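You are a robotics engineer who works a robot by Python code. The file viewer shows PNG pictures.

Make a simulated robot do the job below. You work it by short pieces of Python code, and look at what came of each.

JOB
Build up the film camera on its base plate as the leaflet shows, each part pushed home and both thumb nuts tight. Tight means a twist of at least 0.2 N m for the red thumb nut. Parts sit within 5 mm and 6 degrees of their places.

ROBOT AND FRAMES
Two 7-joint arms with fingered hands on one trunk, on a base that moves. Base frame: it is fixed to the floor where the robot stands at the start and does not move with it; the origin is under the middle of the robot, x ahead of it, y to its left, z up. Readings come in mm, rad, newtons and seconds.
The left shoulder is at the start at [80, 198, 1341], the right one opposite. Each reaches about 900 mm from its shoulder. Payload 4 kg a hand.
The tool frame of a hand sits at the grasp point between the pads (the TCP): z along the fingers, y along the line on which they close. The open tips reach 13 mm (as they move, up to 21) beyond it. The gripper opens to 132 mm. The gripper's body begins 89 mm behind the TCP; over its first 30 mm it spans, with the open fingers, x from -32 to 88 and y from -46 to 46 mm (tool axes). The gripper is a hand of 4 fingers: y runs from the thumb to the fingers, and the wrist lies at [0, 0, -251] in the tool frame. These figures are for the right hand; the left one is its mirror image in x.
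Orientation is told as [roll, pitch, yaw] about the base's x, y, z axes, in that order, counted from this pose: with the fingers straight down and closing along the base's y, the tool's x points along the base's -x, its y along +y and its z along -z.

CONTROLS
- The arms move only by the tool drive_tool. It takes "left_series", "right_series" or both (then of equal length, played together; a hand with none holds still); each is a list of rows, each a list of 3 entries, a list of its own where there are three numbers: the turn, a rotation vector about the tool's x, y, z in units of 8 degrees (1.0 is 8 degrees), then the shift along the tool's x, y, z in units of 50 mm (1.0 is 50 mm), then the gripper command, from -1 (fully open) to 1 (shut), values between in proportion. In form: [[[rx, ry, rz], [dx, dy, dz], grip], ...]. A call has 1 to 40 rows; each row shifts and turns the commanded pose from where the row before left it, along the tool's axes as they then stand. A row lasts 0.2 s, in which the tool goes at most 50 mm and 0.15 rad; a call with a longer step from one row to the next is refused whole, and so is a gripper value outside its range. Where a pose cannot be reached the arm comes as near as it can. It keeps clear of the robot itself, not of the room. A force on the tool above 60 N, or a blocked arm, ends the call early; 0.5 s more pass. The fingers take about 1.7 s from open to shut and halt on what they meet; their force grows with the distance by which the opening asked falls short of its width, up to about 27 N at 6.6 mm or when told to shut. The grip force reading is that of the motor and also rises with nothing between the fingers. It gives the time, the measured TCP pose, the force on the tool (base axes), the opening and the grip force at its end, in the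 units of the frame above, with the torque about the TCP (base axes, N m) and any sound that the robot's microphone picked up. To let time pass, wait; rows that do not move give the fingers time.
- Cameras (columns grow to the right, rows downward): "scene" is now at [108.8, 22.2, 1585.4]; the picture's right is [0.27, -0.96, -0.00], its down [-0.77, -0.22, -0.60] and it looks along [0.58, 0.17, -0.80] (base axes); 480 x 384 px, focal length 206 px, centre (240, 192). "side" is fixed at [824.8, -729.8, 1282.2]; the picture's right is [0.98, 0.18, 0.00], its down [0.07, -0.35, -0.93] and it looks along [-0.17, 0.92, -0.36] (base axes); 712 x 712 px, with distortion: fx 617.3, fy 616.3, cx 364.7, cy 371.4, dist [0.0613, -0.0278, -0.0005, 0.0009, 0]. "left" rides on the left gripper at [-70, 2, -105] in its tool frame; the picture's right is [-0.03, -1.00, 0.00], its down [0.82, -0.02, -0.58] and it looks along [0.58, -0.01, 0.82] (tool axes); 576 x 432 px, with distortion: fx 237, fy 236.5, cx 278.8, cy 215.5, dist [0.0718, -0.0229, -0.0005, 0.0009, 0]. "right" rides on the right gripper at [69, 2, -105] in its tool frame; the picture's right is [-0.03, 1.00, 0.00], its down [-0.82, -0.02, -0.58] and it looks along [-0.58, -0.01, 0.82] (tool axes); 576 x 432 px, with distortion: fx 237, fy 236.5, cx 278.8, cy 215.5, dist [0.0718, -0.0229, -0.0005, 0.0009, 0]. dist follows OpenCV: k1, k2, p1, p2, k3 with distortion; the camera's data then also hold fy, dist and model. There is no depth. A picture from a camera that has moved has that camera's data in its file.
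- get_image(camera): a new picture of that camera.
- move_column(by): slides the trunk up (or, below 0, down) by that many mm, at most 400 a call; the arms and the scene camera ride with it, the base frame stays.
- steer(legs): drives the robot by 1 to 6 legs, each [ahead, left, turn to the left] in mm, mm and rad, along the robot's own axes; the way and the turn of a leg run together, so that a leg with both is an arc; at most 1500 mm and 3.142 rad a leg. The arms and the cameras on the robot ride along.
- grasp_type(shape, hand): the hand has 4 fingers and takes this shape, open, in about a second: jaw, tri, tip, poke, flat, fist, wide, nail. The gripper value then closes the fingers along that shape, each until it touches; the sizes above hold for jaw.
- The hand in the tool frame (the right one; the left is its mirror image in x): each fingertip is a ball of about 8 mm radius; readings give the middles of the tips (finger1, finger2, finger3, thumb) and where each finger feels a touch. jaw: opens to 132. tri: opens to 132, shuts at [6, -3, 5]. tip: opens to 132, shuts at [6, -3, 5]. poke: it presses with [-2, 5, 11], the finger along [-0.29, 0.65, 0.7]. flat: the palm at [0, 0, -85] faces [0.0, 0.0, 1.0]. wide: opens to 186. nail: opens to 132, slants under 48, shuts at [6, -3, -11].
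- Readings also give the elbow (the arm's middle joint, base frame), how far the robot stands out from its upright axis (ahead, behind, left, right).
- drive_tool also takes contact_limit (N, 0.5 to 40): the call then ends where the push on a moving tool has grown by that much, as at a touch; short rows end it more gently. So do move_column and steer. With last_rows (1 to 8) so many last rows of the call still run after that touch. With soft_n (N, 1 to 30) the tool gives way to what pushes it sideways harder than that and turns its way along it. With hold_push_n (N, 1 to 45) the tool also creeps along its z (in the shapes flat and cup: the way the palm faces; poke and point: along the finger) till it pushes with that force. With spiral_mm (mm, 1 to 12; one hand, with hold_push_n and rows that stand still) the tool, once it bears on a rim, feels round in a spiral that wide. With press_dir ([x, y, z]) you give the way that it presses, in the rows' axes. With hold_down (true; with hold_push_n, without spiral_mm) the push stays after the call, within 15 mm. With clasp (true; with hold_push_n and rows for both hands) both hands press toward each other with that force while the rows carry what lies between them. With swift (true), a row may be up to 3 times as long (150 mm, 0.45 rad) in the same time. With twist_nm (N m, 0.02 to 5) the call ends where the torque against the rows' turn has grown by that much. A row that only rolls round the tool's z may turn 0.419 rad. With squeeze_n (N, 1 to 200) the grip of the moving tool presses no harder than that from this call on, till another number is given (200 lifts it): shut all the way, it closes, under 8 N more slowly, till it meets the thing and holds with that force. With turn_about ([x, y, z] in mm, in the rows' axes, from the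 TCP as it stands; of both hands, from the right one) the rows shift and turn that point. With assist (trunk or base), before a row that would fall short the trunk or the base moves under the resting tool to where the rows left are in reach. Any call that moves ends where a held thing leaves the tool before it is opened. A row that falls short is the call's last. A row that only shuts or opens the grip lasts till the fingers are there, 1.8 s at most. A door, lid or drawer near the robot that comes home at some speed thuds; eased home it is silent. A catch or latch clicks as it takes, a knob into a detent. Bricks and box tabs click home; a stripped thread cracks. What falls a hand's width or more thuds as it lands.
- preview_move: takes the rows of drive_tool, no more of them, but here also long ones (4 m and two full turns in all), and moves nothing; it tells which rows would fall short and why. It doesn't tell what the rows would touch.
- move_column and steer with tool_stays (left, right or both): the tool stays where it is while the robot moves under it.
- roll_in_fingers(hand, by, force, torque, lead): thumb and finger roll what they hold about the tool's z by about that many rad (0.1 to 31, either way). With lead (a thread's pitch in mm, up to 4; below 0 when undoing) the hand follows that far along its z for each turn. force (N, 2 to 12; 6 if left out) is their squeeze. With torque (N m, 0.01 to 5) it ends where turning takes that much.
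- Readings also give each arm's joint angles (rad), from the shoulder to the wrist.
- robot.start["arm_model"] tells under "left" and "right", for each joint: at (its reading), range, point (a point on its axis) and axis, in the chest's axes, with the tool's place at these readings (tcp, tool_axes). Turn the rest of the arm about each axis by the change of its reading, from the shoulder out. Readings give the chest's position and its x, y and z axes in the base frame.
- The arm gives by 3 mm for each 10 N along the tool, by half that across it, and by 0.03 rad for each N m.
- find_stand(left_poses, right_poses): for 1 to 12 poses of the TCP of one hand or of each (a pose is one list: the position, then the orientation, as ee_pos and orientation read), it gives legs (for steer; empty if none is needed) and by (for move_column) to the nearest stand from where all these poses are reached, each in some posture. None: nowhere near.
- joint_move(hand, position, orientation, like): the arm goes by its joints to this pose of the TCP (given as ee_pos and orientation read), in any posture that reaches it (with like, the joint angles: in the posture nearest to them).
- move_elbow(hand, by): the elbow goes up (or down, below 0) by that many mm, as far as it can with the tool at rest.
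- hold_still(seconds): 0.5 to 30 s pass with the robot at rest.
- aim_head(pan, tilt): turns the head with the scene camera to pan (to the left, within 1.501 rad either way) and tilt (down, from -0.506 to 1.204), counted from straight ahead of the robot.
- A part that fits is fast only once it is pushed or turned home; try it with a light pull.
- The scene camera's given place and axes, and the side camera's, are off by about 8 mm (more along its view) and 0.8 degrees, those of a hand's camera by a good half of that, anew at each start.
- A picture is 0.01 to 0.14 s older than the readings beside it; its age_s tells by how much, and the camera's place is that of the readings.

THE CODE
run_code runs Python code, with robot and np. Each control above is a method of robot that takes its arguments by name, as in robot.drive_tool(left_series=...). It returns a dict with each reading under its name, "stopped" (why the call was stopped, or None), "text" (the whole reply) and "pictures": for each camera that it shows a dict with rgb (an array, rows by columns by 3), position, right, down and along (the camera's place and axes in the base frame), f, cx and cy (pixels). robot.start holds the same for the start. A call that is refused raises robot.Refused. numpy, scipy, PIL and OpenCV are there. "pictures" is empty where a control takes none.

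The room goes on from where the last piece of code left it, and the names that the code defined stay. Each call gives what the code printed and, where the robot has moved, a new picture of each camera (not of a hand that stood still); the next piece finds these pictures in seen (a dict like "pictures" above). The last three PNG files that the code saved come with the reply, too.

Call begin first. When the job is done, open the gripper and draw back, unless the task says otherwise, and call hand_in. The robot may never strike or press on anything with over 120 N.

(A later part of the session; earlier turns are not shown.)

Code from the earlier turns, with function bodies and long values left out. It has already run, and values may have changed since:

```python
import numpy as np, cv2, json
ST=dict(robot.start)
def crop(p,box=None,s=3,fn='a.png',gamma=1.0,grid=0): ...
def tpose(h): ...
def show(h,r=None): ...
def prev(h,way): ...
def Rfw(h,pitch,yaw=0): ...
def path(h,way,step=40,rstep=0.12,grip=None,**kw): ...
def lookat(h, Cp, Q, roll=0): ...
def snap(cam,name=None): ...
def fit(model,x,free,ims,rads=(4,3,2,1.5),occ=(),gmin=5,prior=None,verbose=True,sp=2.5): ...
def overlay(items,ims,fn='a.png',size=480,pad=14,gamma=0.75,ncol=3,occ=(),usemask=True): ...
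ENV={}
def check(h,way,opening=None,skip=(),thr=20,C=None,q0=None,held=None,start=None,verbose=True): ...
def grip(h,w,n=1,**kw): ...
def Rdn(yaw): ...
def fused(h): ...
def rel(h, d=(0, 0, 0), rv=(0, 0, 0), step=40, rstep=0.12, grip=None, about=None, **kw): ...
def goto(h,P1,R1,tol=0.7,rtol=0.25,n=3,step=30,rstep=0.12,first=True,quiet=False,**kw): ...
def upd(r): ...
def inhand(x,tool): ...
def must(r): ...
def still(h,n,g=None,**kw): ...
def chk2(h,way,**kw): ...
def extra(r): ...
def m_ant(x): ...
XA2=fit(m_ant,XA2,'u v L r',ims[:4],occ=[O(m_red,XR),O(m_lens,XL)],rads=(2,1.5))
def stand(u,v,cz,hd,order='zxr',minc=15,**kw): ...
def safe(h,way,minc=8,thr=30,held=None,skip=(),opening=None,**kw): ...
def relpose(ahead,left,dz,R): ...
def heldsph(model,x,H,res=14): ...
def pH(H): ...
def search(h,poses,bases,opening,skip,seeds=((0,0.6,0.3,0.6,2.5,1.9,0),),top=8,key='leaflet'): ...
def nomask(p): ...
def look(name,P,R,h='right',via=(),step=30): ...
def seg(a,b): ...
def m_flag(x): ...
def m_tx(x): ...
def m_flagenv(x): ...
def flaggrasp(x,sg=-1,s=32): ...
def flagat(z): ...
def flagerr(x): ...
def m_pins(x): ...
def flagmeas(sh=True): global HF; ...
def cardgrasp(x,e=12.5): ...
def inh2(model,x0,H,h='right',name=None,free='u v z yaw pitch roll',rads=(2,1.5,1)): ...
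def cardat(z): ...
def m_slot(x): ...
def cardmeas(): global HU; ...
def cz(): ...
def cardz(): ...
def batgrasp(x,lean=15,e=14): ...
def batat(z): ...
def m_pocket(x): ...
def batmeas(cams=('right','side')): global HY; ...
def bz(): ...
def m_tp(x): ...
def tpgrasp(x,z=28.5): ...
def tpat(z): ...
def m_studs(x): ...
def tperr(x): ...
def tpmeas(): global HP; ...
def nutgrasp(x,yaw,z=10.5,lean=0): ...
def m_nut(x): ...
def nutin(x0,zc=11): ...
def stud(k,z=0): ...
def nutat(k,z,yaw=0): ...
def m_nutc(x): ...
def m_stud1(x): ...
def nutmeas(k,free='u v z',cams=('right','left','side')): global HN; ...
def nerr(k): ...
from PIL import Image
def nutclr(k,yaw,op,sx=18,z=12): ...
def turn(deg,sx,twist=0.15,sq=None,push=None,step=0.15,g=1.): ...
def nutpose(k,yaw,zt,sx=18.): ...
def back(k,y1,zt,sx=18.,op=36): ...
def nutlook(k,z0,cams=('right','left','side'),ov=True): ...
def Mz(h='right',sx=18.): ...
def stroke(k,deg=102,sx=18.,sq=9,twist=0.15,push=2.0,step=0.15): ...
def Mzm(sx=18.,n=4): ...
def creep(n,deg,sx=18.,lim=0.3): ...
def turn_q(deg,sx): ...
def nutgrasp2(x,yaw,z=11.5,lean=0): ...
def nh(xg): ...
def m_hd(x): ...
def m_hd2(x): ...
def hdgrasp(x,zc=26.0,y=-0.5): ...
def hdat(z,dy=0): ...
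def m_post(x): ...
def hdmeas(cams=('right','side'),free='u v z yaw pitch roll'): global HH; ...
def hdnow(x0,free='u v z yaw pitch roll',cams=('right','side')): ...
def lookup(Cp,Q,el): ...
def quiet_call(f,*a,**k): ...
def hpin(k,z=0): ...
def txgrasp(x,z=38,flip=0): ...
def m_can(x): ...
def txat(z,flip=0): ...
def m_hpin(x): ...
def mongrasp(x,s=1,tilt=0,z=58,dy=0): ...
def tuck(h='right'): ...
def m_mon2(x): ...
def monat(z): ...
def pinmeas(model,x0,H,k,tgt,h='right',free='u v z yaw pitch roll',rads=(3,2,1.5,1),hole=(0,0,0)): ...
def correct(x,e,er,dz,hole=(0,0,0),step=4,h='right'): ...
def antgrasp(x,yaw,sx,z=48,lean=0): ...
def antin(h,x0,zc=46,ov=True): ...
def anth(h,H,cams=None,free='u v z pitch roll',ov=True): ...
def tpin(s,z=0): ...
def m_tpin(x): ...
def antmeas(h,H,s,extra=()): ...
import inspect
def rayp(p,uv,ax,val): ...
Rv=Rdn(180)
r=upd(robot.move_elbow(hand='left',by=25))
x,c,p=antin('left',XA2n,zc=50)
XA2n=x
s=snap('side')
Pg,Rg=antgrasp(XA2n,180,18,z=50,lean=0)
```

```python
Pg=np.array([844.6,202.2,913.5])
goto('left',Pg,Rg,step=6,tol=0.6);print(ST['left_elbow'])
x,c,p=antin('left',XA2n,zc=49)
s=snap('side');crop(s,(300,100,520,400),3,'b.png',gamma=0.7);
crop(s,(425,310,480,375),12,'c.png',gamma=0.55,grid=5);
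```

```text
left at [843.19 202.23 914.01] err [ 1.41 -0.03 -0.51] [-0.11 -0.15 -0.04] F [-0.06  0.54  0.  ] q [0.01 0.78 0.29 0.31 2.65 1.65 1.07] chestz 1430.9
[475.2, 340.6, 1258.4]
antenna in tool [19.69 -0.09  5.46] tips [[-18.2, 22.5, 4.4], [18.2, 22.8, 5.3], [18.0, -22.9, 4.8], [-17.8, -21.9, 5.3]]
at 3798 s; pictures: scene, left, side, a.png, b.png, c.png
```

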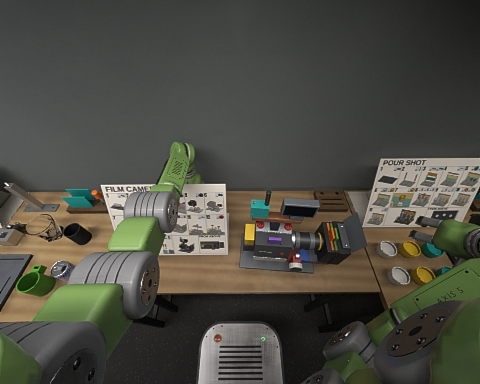

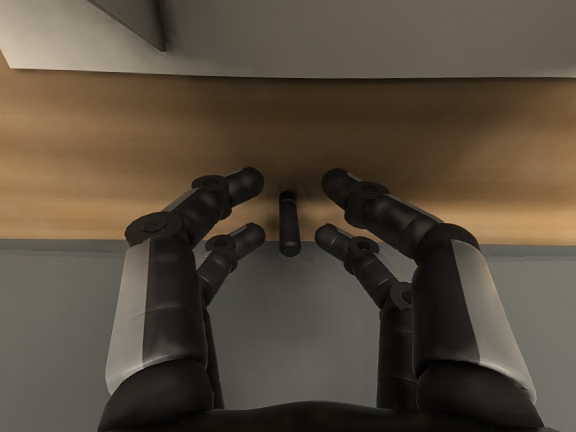

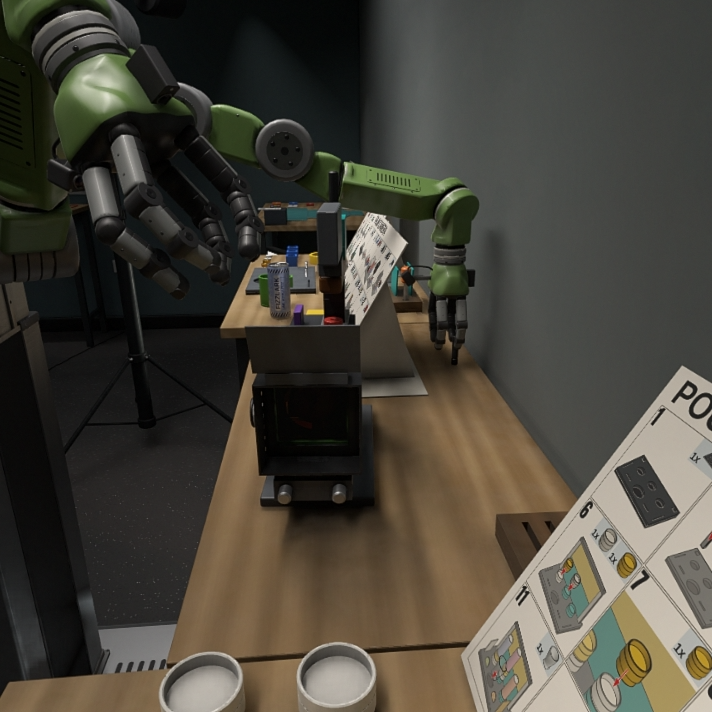

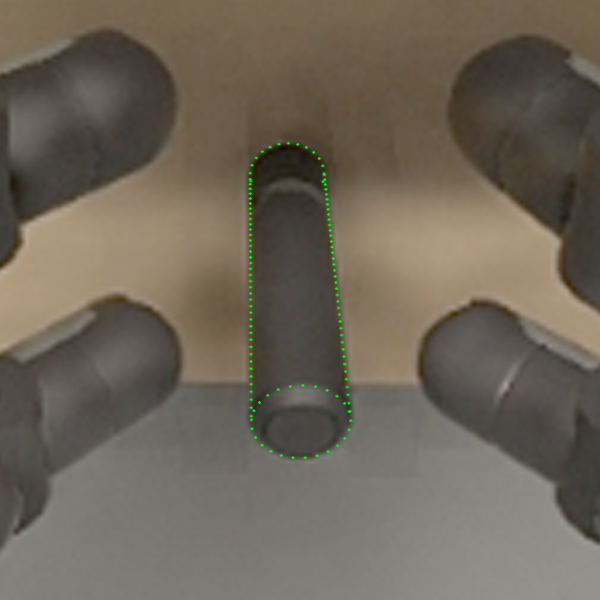

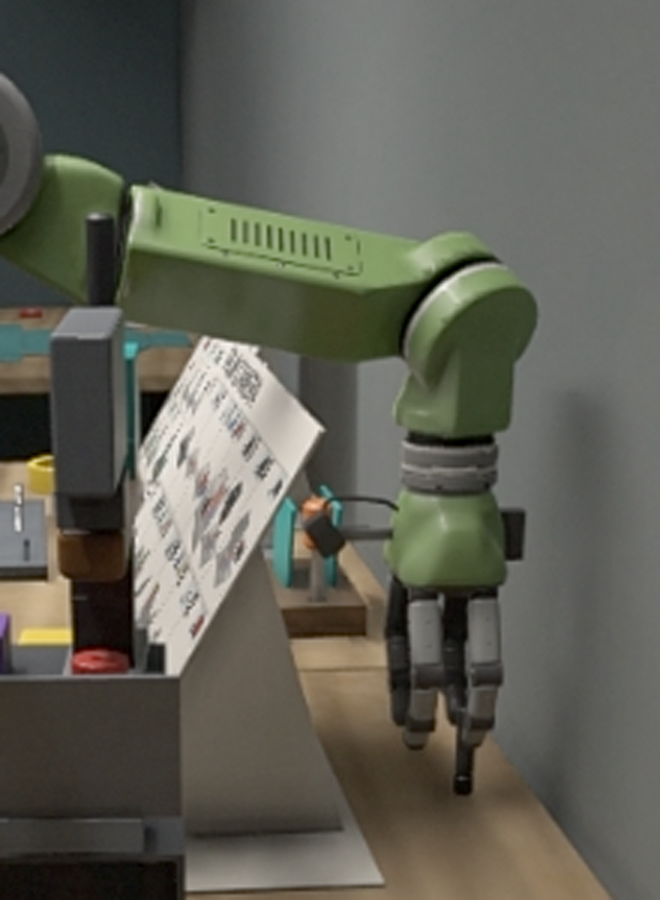

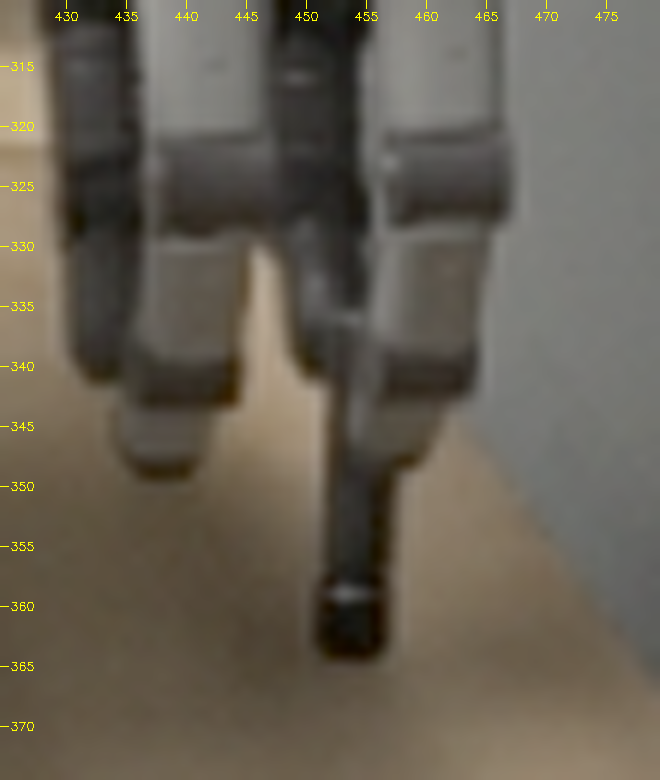

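```python
r=rel('left',(1.3,0,0),step=1.3,quiet=True);still('left',2,quiet=True)
grip('left',17);still('left',2,quiet=True)
x,c,p=antin('left',XA2n,zc=49)
s=snap('side');crop(s,(425,310,480,375),12,'c.png',gamma=0.55,grid=5);print(fused('left')[0])
```

```text
left T-pos [844.86 200.13 912.4 ] ori [  -0.06   -0.17 -179.91] F [-0.41  0.01  0.1 ] M [0.03 0.03 0.  ] open 16.2 gf 0.1 q [0.01 0.8  0.27 0.3  2.65 1.64 1.08] 
antenna in tool [17.63 -0.39  5.07] tips [[-18.4, 16.3, 4.0], [17.6, 16.7, 4.8], [18.4, -15.7, 4.8], [-17.4, -17.0, 5.0]]
[845.18 200.99 913.6 ]
at 3801 s; pictures: scene, left, side, a.png, c.png
```

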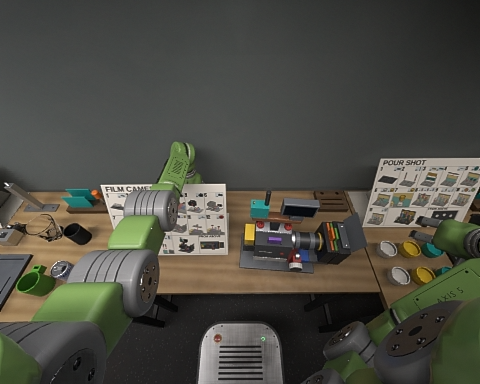

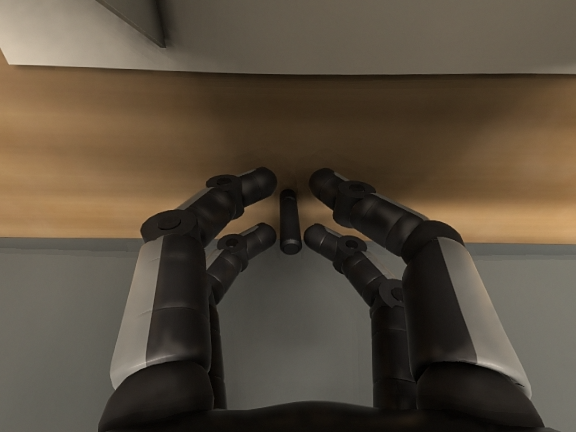

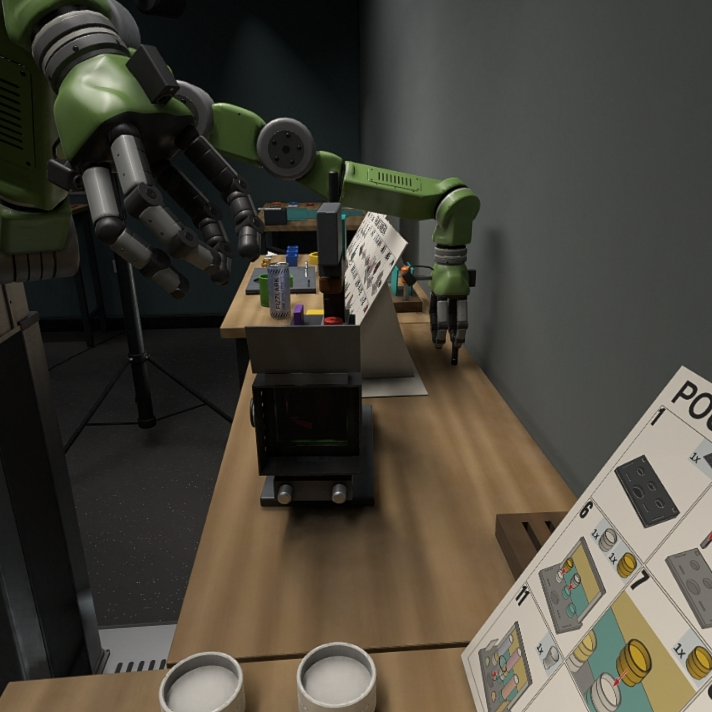

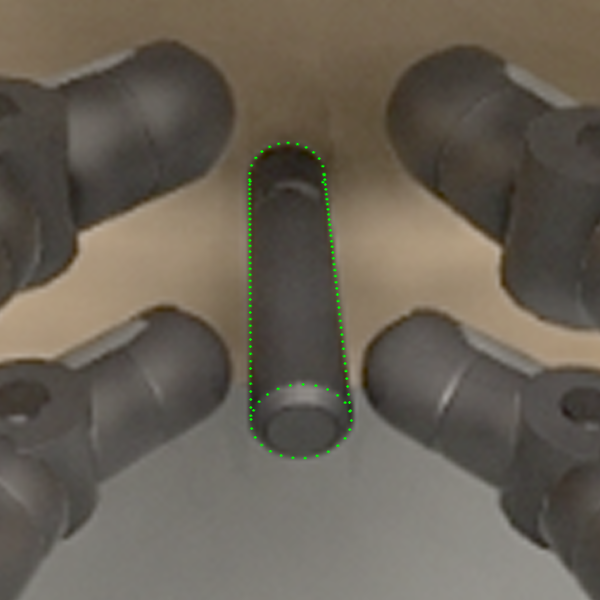

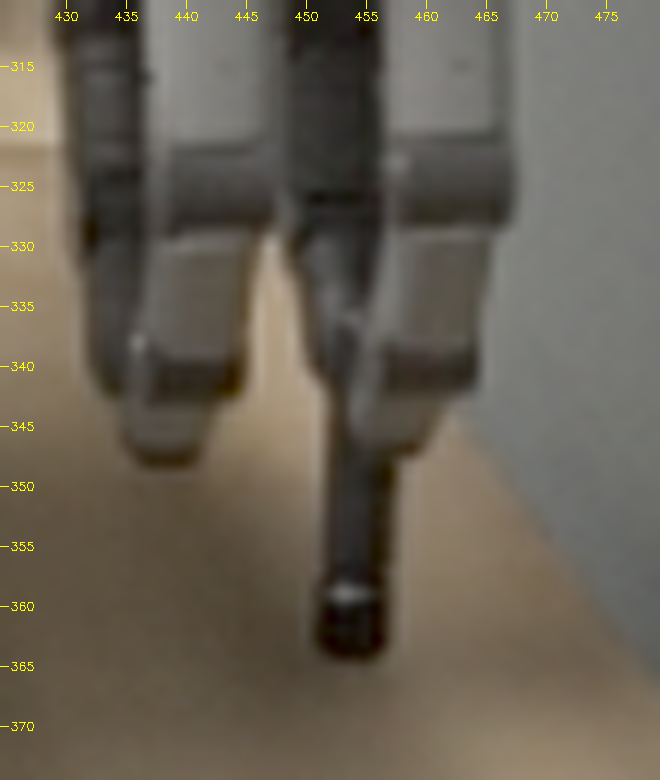

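```python
grip('left',None,squeeze_n=6);still('left',3,quiet=True);show('left');print(ST['left_fingertips'],{k:v for k,v in ST.items() if 'touch' in k})
x,c,p=antin('left',XA2n,zc=49);HA2=inhand(dict(x,pitch=0,roll=0),p['tool']);print(HA2)
s=snap('side');crop(s,(425,310,480,375),12,'c.png',gamma=0.55,grid=5);
```

```text
left T-pos [844.76 200.15 912.3 ] ori [  -0.06   -0.17 -179.91] F [-0.14  0.25 -0.2 ] M [ 0.    0.01 -0.03] open 4.5 gf 6.3 q [0.01 0.8  0.27 0.3  2.65 1.64 1.08] 
left T-pos [844.86 200.13 912.4 ] ori [  -0.06   -0.17 -179.91] F [ 0.05  0.19 -0.1 ] M [-0.01 -0.02  0.01] open 4.1 gf 6.1 q [0.01 0.8  0.27 0.3  2.65 1.64 1.08] 
[[-18.0, 6.0, 3.8], [17.9, 12.6, 5.7], [18.1, -13.4, 4.8], [-17.8, -6.5, 3.7]] {'left_touch': [None, [17.6, 6.1, 4.7], [18.3, -7.3, 5.2], None]}
antenna in tool [18.06 -0.77  5.02] tips [[-18.0, 6.0, 3.8], [17.9, 12.6, 5.7], [18.1, -13.4, 4.8], [-17.8, -6.5, 3.7]]
(array([18.15, -0.75, 54.02]), array([[ 1.,  0., -0.],
       [ 0., -1., -0.],
       [-0.,  0., -1.]]))
at 3803 s; pictures: scene, left, side, a.png, c.png
```

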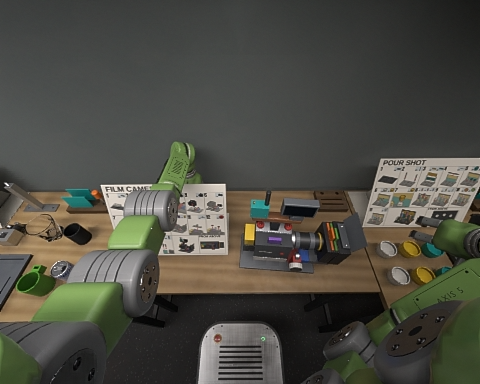

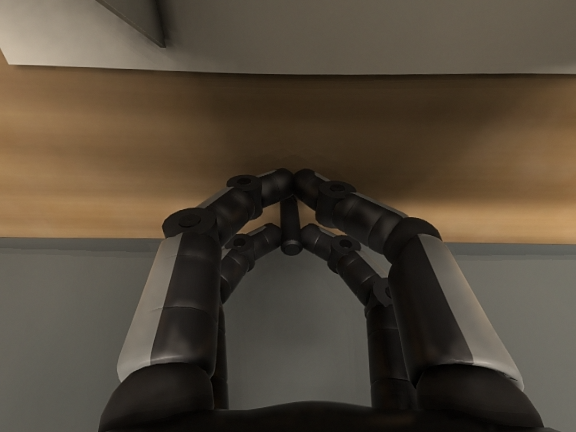

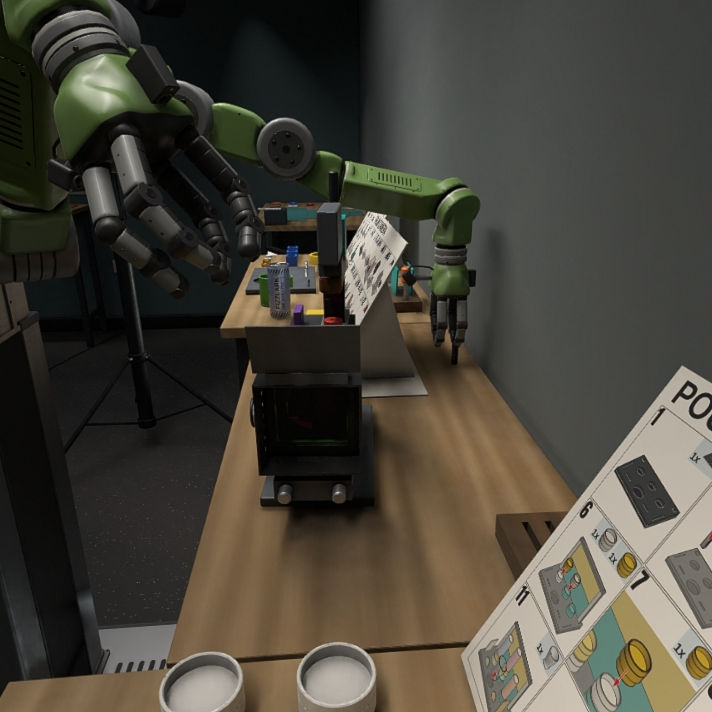

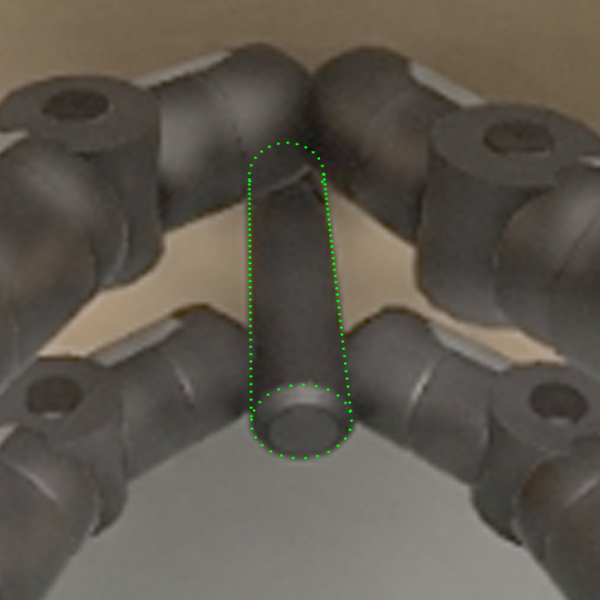

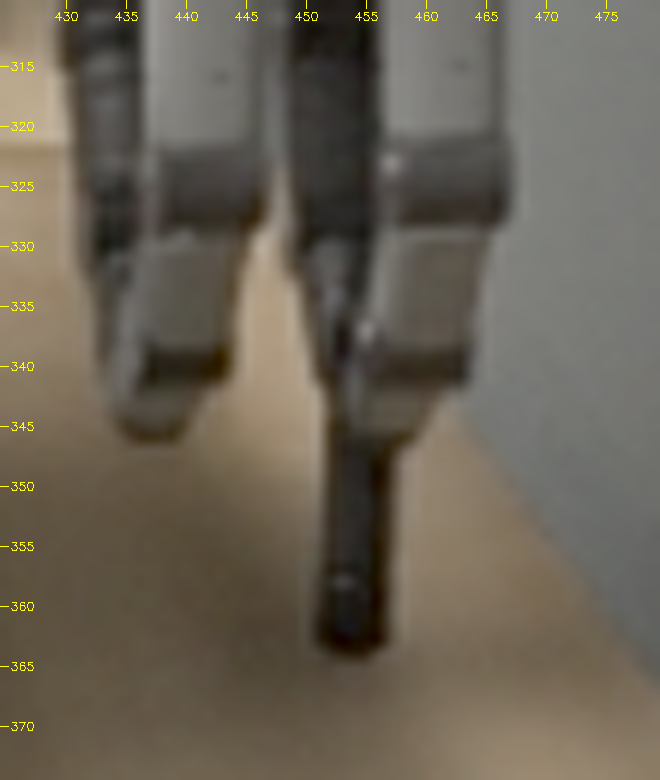

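```python
pA=p
rel('left',(0,0,5),step=2.5);r=upd(robot.hold_still(seconds=8));extra(r);print(ST['left_touch'],ST['left_fingertips'])
pB=snap('left')
Image.fromarray(np.hstack([crop(q,(255,160,325,270),8,None,gamma=0.5) for q in (pA,pB)])).save('a.png')
s=snap('side');crop(s,(425,310,480,375),12,'c.png',gamma=0.55,grid=5);
```

```text
left T-pos [844.87 201.99 918.2 ] ori [  -0.06   -0.17 -179.91] F [ 0.36 -0.21  0.1 ] M [-0.06 -0.02 -0.02] open 4.1 gf 6.3 q [0.01 0.79 0.29 0.3  2.64 1.66 1.07] 
[None, [17.9, 6.1, 5.2], [17.7, -6.9, 4.4], None] [[-18.0, 6.0, 3.8], [17.9, 12.6, 5.7], [18.1, -13.4, 4.8], [-17.8, -6.5, 3.7]]
at 3811 s; pictures: scene, left, side, a.png, c.png
```

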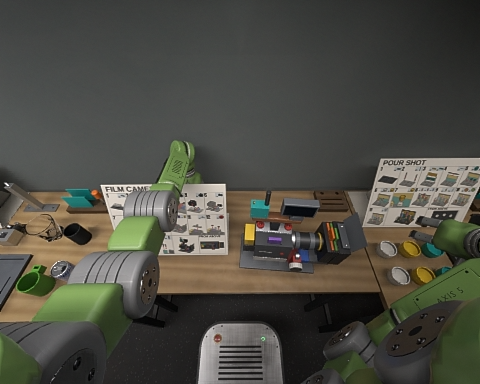

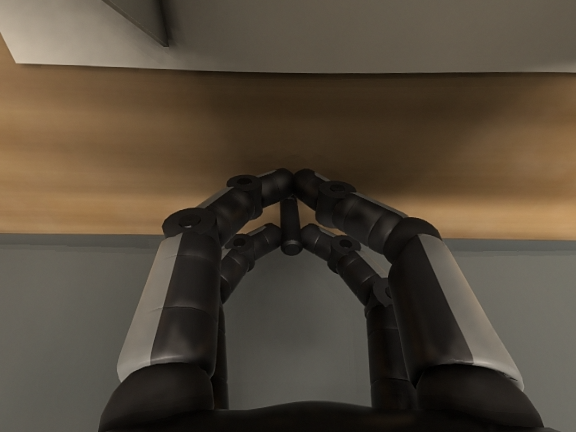

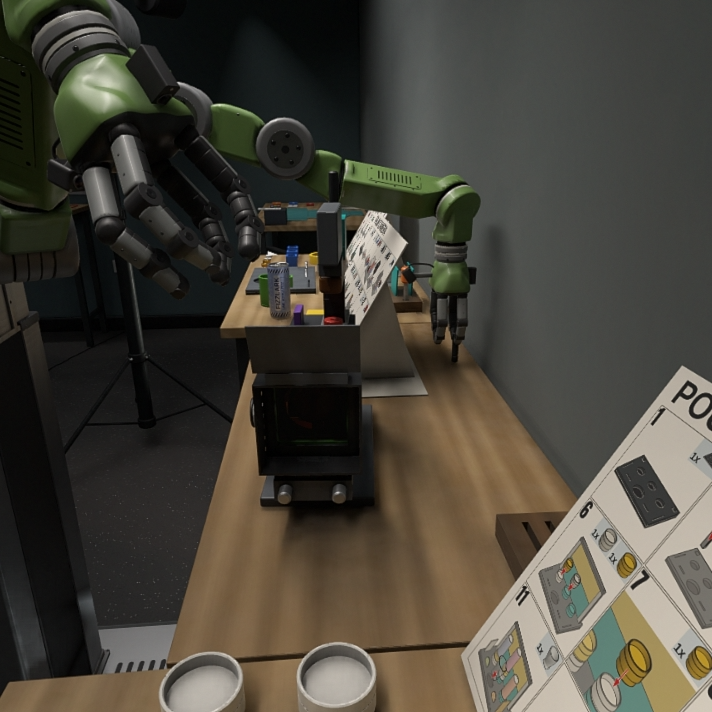

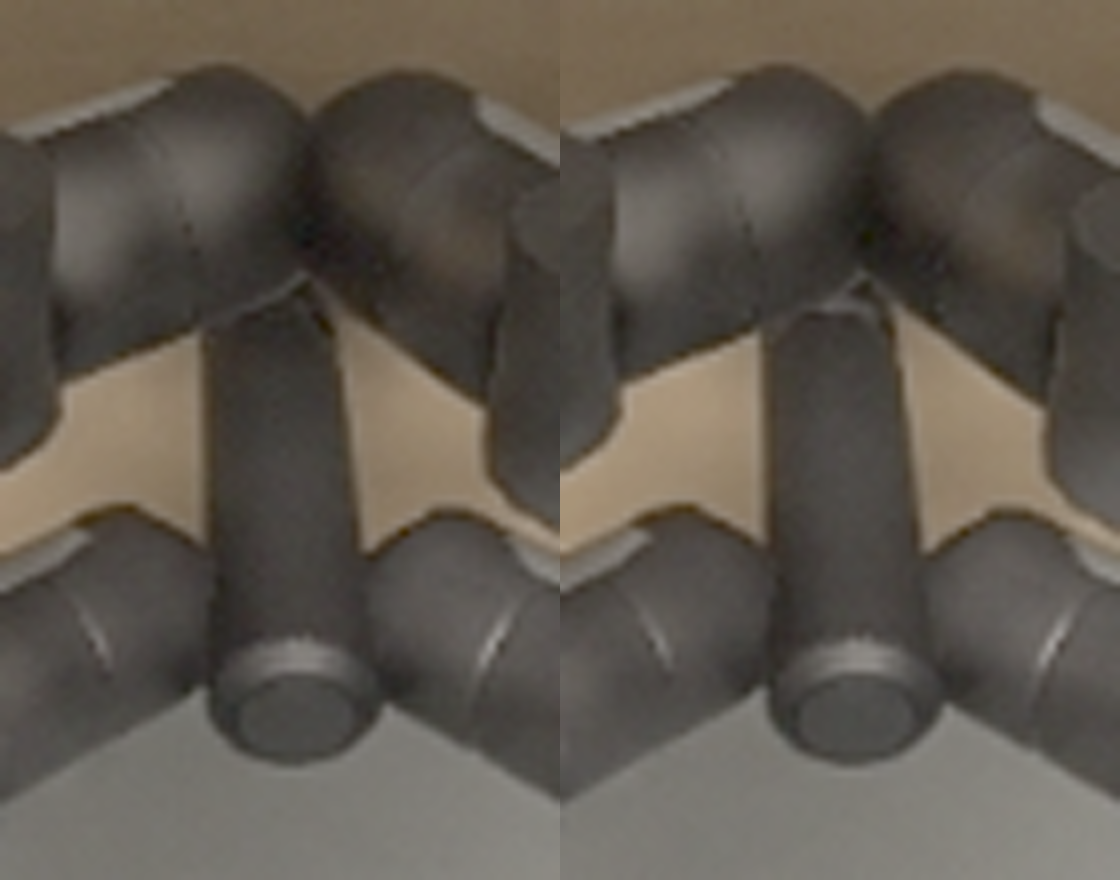

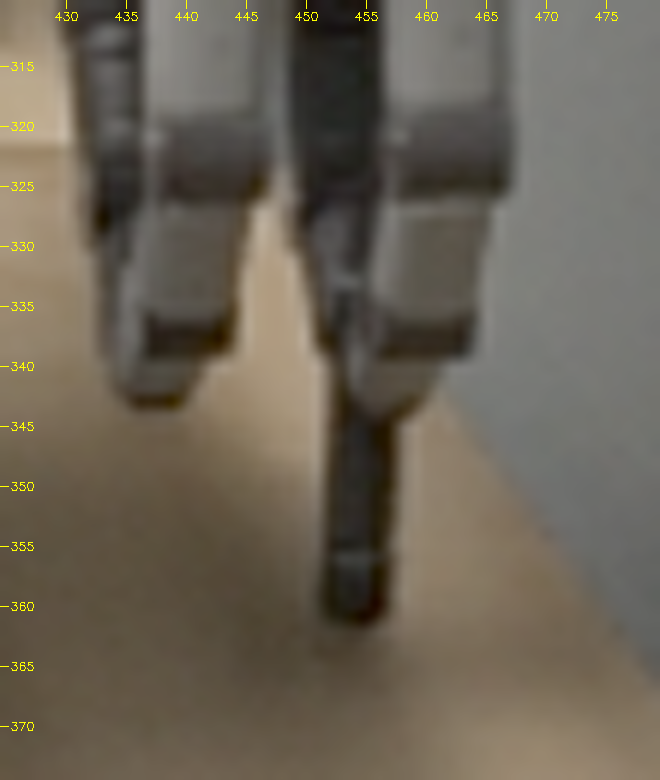

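```python
hsA=heldsph(m_ant,XA2,HA2,res=8)
way=[([847,201,955],Rv),([851,201,985],Rv),([851,201,1060],Rv),([845,201,1110],Rv),([840,201,1212],Rv)]
prev('left',way);check('left',way,thr=40,skip=('ant2',),held=hsA)
ENV.pop('ant2',None)
r=must(path('left',way[:3],step=8,contact_limit=4))
r=must(path('left',way[3:],step=14));print(ST['left_touch'])
pB=snap('left')
Image.fromarray(np.hstack([crop(q,(255,160,325,270),6,None,gamma=0.5) for q in (pA,pB)])).save('a.png')
```

```text
every row is in reach
left fingertips at the last pose, as now bent (base frame): [[735.0, 414.0, 1208.0], [771.0, 418.0, 1207.0], [764.0, 442.0, 1207.0], [731.0, 425.0, 1208.0]]
check left IKfail [] near {'table': (17, 0, 'held'), 'wall': (5, 1, 'cam'), 'leaflet': (12, 2, 'cam')} q_end [0.01 0.8  1.07 0.04 2.19 2.46 0.61]
left T-pos [ 850.27  200.87 1062.2 ] ori [   0.4     0.4  -179.91] F [ 0.12 -0.66 -0.8 ] M [ 0.02 -0.03 -0.03] open 4.1 gf 5.9 q [0.01 0.64 0.77 0.31 2.42 2.12 0.84] 
left T-pos [ 840.68  201.53 1212.  ] ori [  -0.06    0.06 -179.97] F [-0.33  0.3  -1.1 ] M [-0.06 -0.02  0.  ] open 4.1 gf 5.6 q [0.01 0.78 1.   0.18 2.1  2.57 0.52] 
[None, [18.0, 5.5, 4.4], [17.9, -7.4, 5.2], None]
at 3820 s; pictures: scene, left, side, a.png
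```

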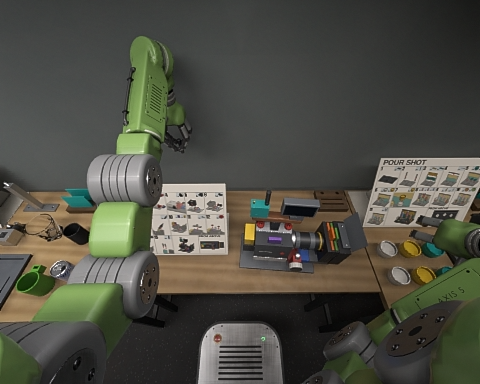

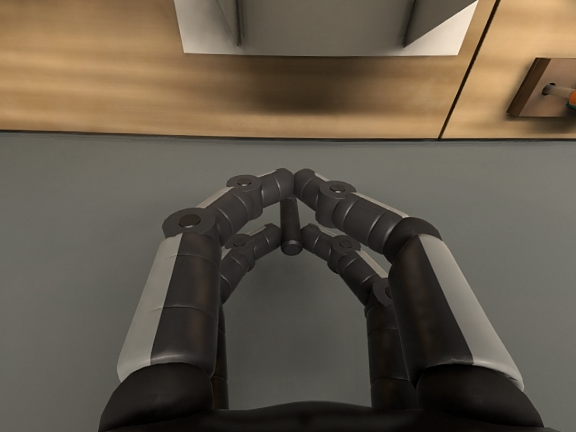

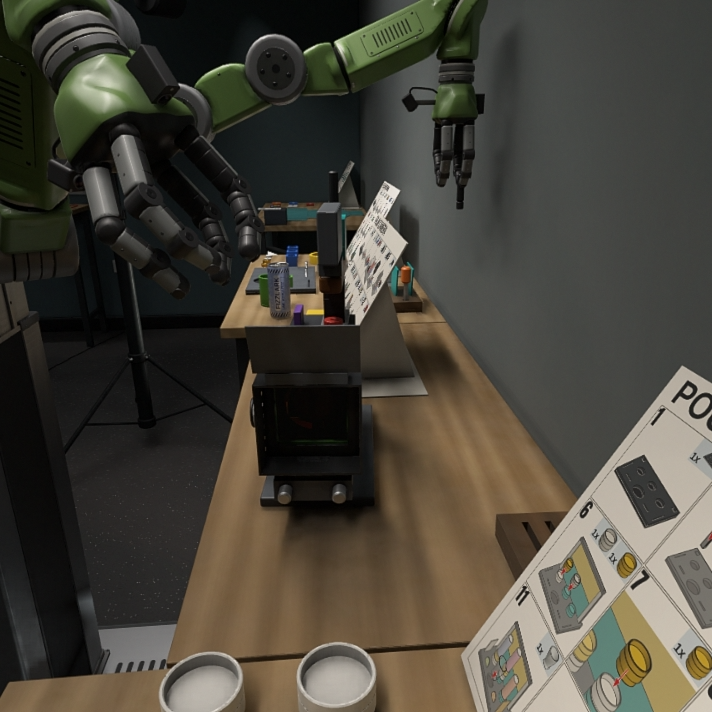

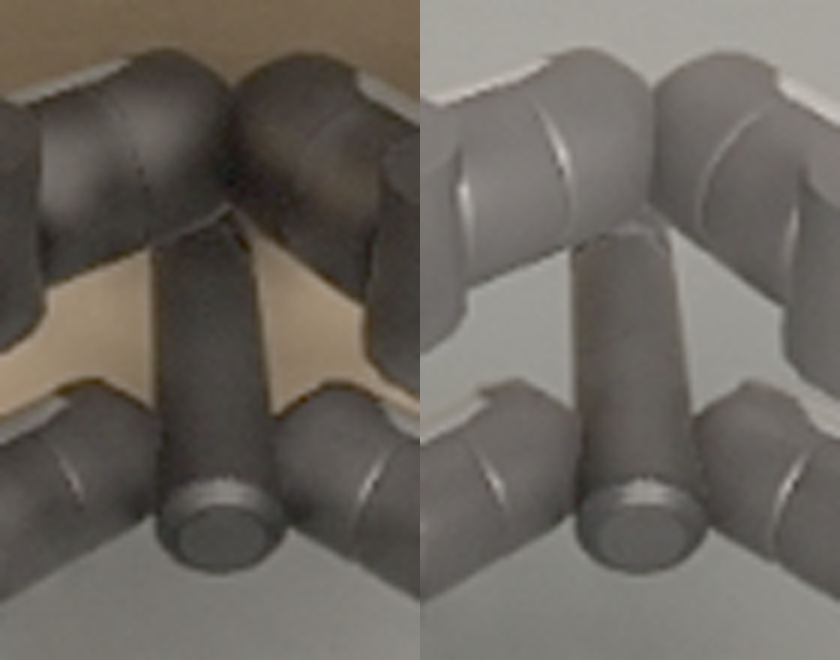

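```python
stand(-140,0,1430,0,order='x',held={'left':hsA});show('left');print(ST['left_touch'])
def antat(H,s,dz,yaw=85):
    R=Rdn(yaw);return tpin(s)+[0,0,dz]-R@H[0],R
poses=[antat(HA2,1,dz) for dz in (30,0)];print(poses[0][0])
out=search('left',poses,[(u,v,1430,0) for u in (-80,-60,-40) for v in (-180,-125,-60)],5,('tx',),seeds=(ST['left_joint angles'],),key='ant1')
```

```text
base check {('left', 'leaflet'): 33}
stand (array([-143.93,   -0.  ,    0.  ]), np.float64(0.0)) 1426.9
left T-pos [ 510.01  202.72 1208.3 ] ori [  -0.06   -0.06 -179.97] F [-0.27 -0.23  0.2 ] M [-0.01 -0.01 -0.01] open 4.1 gf 5.5 q [0.01 0.78 0.99 0.19 2.1  2.57 0.53] 
[None, [18.5, 6.1, 4.6], [18.4, -7.1, 4.5], None]
[ 626.57  -21.64 1262.49]
(-80, -125, 1430, 0) {'ant1': 21} 0.06 [-0.15  1.5   0.21  0.1   2.32  2.27 -0.76] [-0.15  1.39  0.29  0.1   2.35  2.23 -0.73]
(-60, -60, 1430, 0) {'ant1': 21} 0.04 [-0.25  1.4   0.36  0.08  2.29  2.32 -0.69] [-0.25  1.3   0.42  0.1   2.31  2.29 -0.66]
(-80, -180, 1430, 0) {'ant1': 21} 0.03 [-0.06  1.42  0.35  0.06  2.3   2.3  -0.87] [-0.06  1.32  0.41  0.08  2.33  2.26 -0.84]
(-60, -125, 1430, 0) {'ant1': 21} 0.01 [-0.15  1.25  0.58  0.05  2.23  2.4  -0.84] [-0.15  1.16  0.61  0.09  2.26  2.36 -0.82]
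(-60, -180, 1430, 0) {'ant1': 21} 0.01 [-0.06  1.2   0.65  0.05  2.2   2.44 -0.96] [-0.06  1.11  0.68  0.09  2.23  2.4  -0.93]
(-40, -60, 1430, 0) {'ant1': 21} 0.01 [-0.26  1.2   0.65  0.05  2.2   2.44 -0.76] [-0.26  1.11  0.68  0.09  2.23  2.4  -0.73]
(-40, -125, 1430, 0) {'ant1': 21} 0.01 [-0.16  1.08  0.8   0.05  2.15  2.51 -0.92] [-0.16  1.    0.82  0.1   2.18  2.47 -0.89]
(-40, -180, 1430, 0) {'ant1': 21} 0.01 [-0.06  1.04  0.86  0.04  2.12  2.55 -1.04] [-0.06  0.95  0.87  0.11  2.15  2.51 -1.01]
at 3824 s; pictures: scene, right, left, side
```

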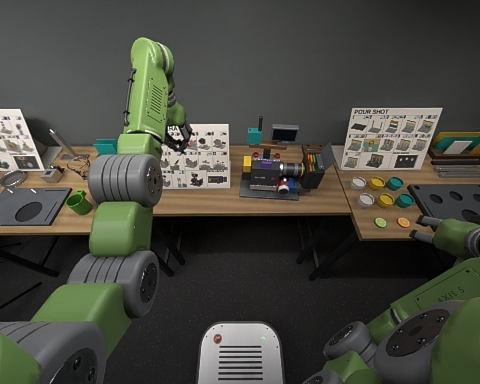

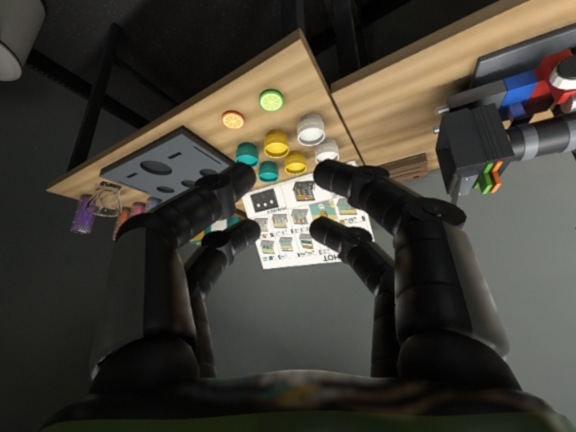

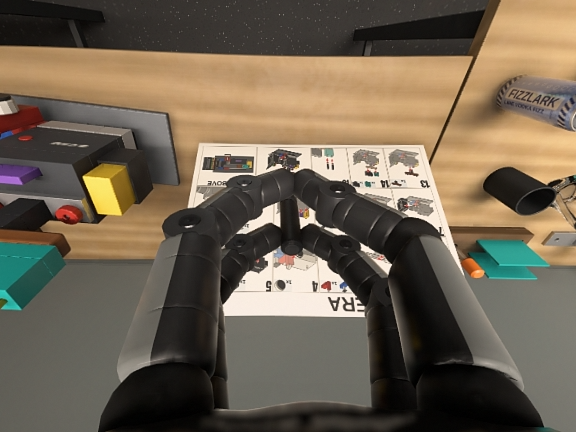

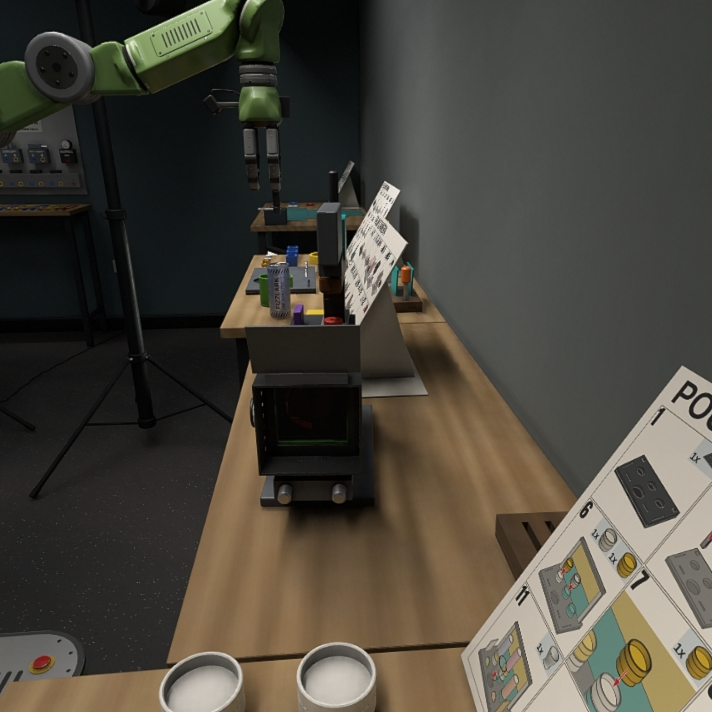

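```python
P,R=tpose('left')
way=[([512,190,1215],Rdn(135)),([525,170,1235],Rdn(85))]
prev('left',way);safe('left',way,step=20,rstep=0.1,held=hsA,quiet=True);show('left')
stand(-60,-125,1430,0,order='x',held={'left':hsA});show('left');print(ST['left_touch'])
P1,R1=antat(HA2,1,30)
way=[(P1+[0,50,0],R1),(P1,R1)]
prev('left',way);check('left',way,held=hsA,thr=40)
```

```text
every row is in reach
left fingertips at the last pose, as now bent (base frame): [[450.0, 325.0, 1233.0], [451.0, 289.0, 1232.0], [475.0, 293.0, 1232.0], [462.0, 327.0, 1233.0]]
check left IKfail [] near {} q_end [-0.05  0.98  0.89  0.04  2.18  2.47 -1.  ]
left T-pos [ 526.95  170.95 1236.1 ] ori [ 0.06  0.23 85.2 ] F [ 0.36 -0.21 -0.1 ] M [ 0.03 -0.01  0.01] open 4.1 gf 5.9 q [-0.04  0.98  0.86  0.14  2.07  2.61 -1.11] 
base check {}
stand (array([ -61.62, -128.84,    0.  ]), np.float64(0.17188733853924712)) 1415.6
left T-pos [ 606.67   46.18 1235.7 ] ori [ 0.17  0.17 85.49] F [ 0.74 -0.32  0.9 ] M [-0.01  0.    0.01] open 4.1 gf 6.1 q [-0.04  0.98  0.86  0.14  2.07  2.61 -1.11] 
[None, [17.5, 6.4, 4.8], [17.6, -7.0, 5.1], None]
every row is in reach
left fingertips at the last pose, as now bent (base frame): [[599.0, 168.0, 1259.0], [600.0, 131.0, 1258.0], [625.0, 136.0, 1258.0], [611.0, 170.0, 1259.0]]
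check left IKfail [] near {'tx': (19, 1, 'held'), 'ant1': (23, 1, 'held')} q_end [-0.15  1.26  0.51  0.19  2.1   2.57 -0.97]
at 3834 s; pictures: scene, right, left, side
```

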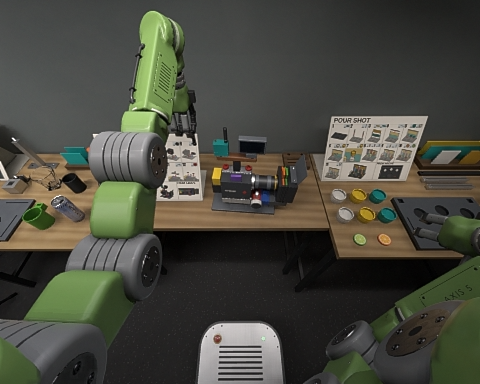

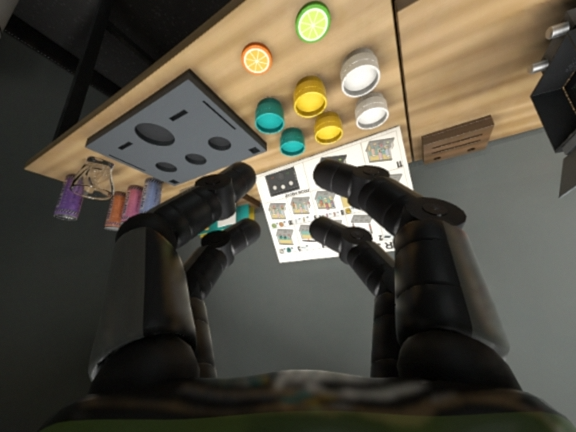

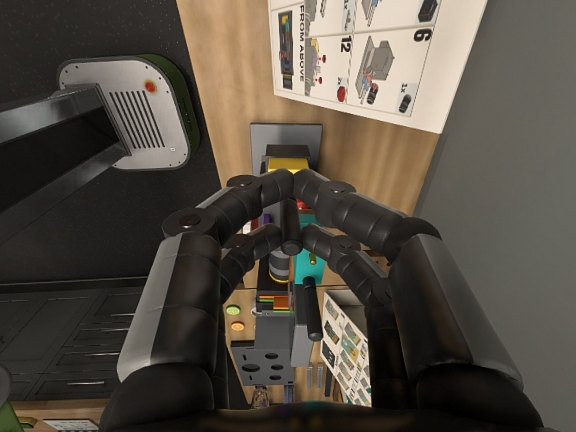

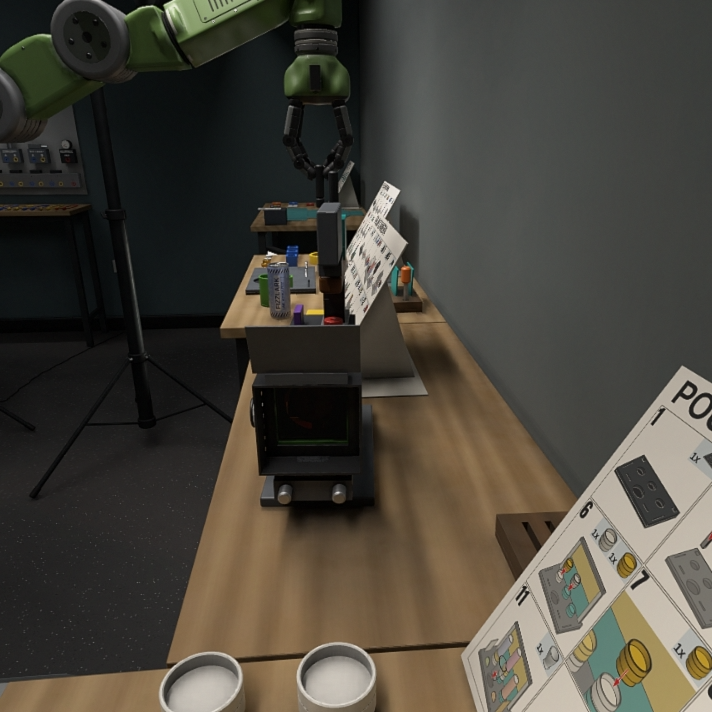

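```python
P1,R1=antat(HA2,1,25)
safe('left',[(P1+[-8,55,0],R1),(P1+[0,12,0],R1)],step=10,held=hsA,quiet=True)
goto('left',P1,R1,step=6)
PrA,RrA=lookat('right',[438,-80,1184],[625,-40,1192],0);print(PrA)
wayR=[relpose(400,-430,-235,Rfw('right',35,-22)),relpose(423,-332,-245,Rfw('right',35,-15)),([420,-270,1150],Rfw('right',45,15)),(PrA+[-40,-30,0],RrA),(PrA,RrA)]
prev('right',wayR);chk2('right',wayR,thr=50,opening=70)
```

```text
check left IKfail [] near {'tx': (16, 1, 'held')} q_end [-0.14  1.23  0.54  0.19  2.1   2.57 -0.99]
left at [ 626.98  -21.52 1257.76] err [-0.41 -0.12 -0.27] [-0.2  -0.2  -0.01] F [-0.29 -0.65  0.4 ] q [-0.15  1.23  0.5   0.25  2.08  2.6  -1.  ] chestz 1421.1
[ 561.67  -53.89 1184.42]
every row is in reach
right fingertips at the last pose, as now bent (base frame): [[537.0, 120.0, 1168.0], [554.0, 128.0, 1199.0], [576.0, 88.0, 1197.0], [559.0, 80.0, 1167.0]]
check right IKfail [] near {'mon': (26, 4, 'finger'), 'tx': (22, 4, 'finger'), 'ant1': (25, 4, 'finger')} q_end [-0.57  0.01  0.73  1.52  2.41  1.54  1.42]
at 3841 s; pictures: scene, left, side
```

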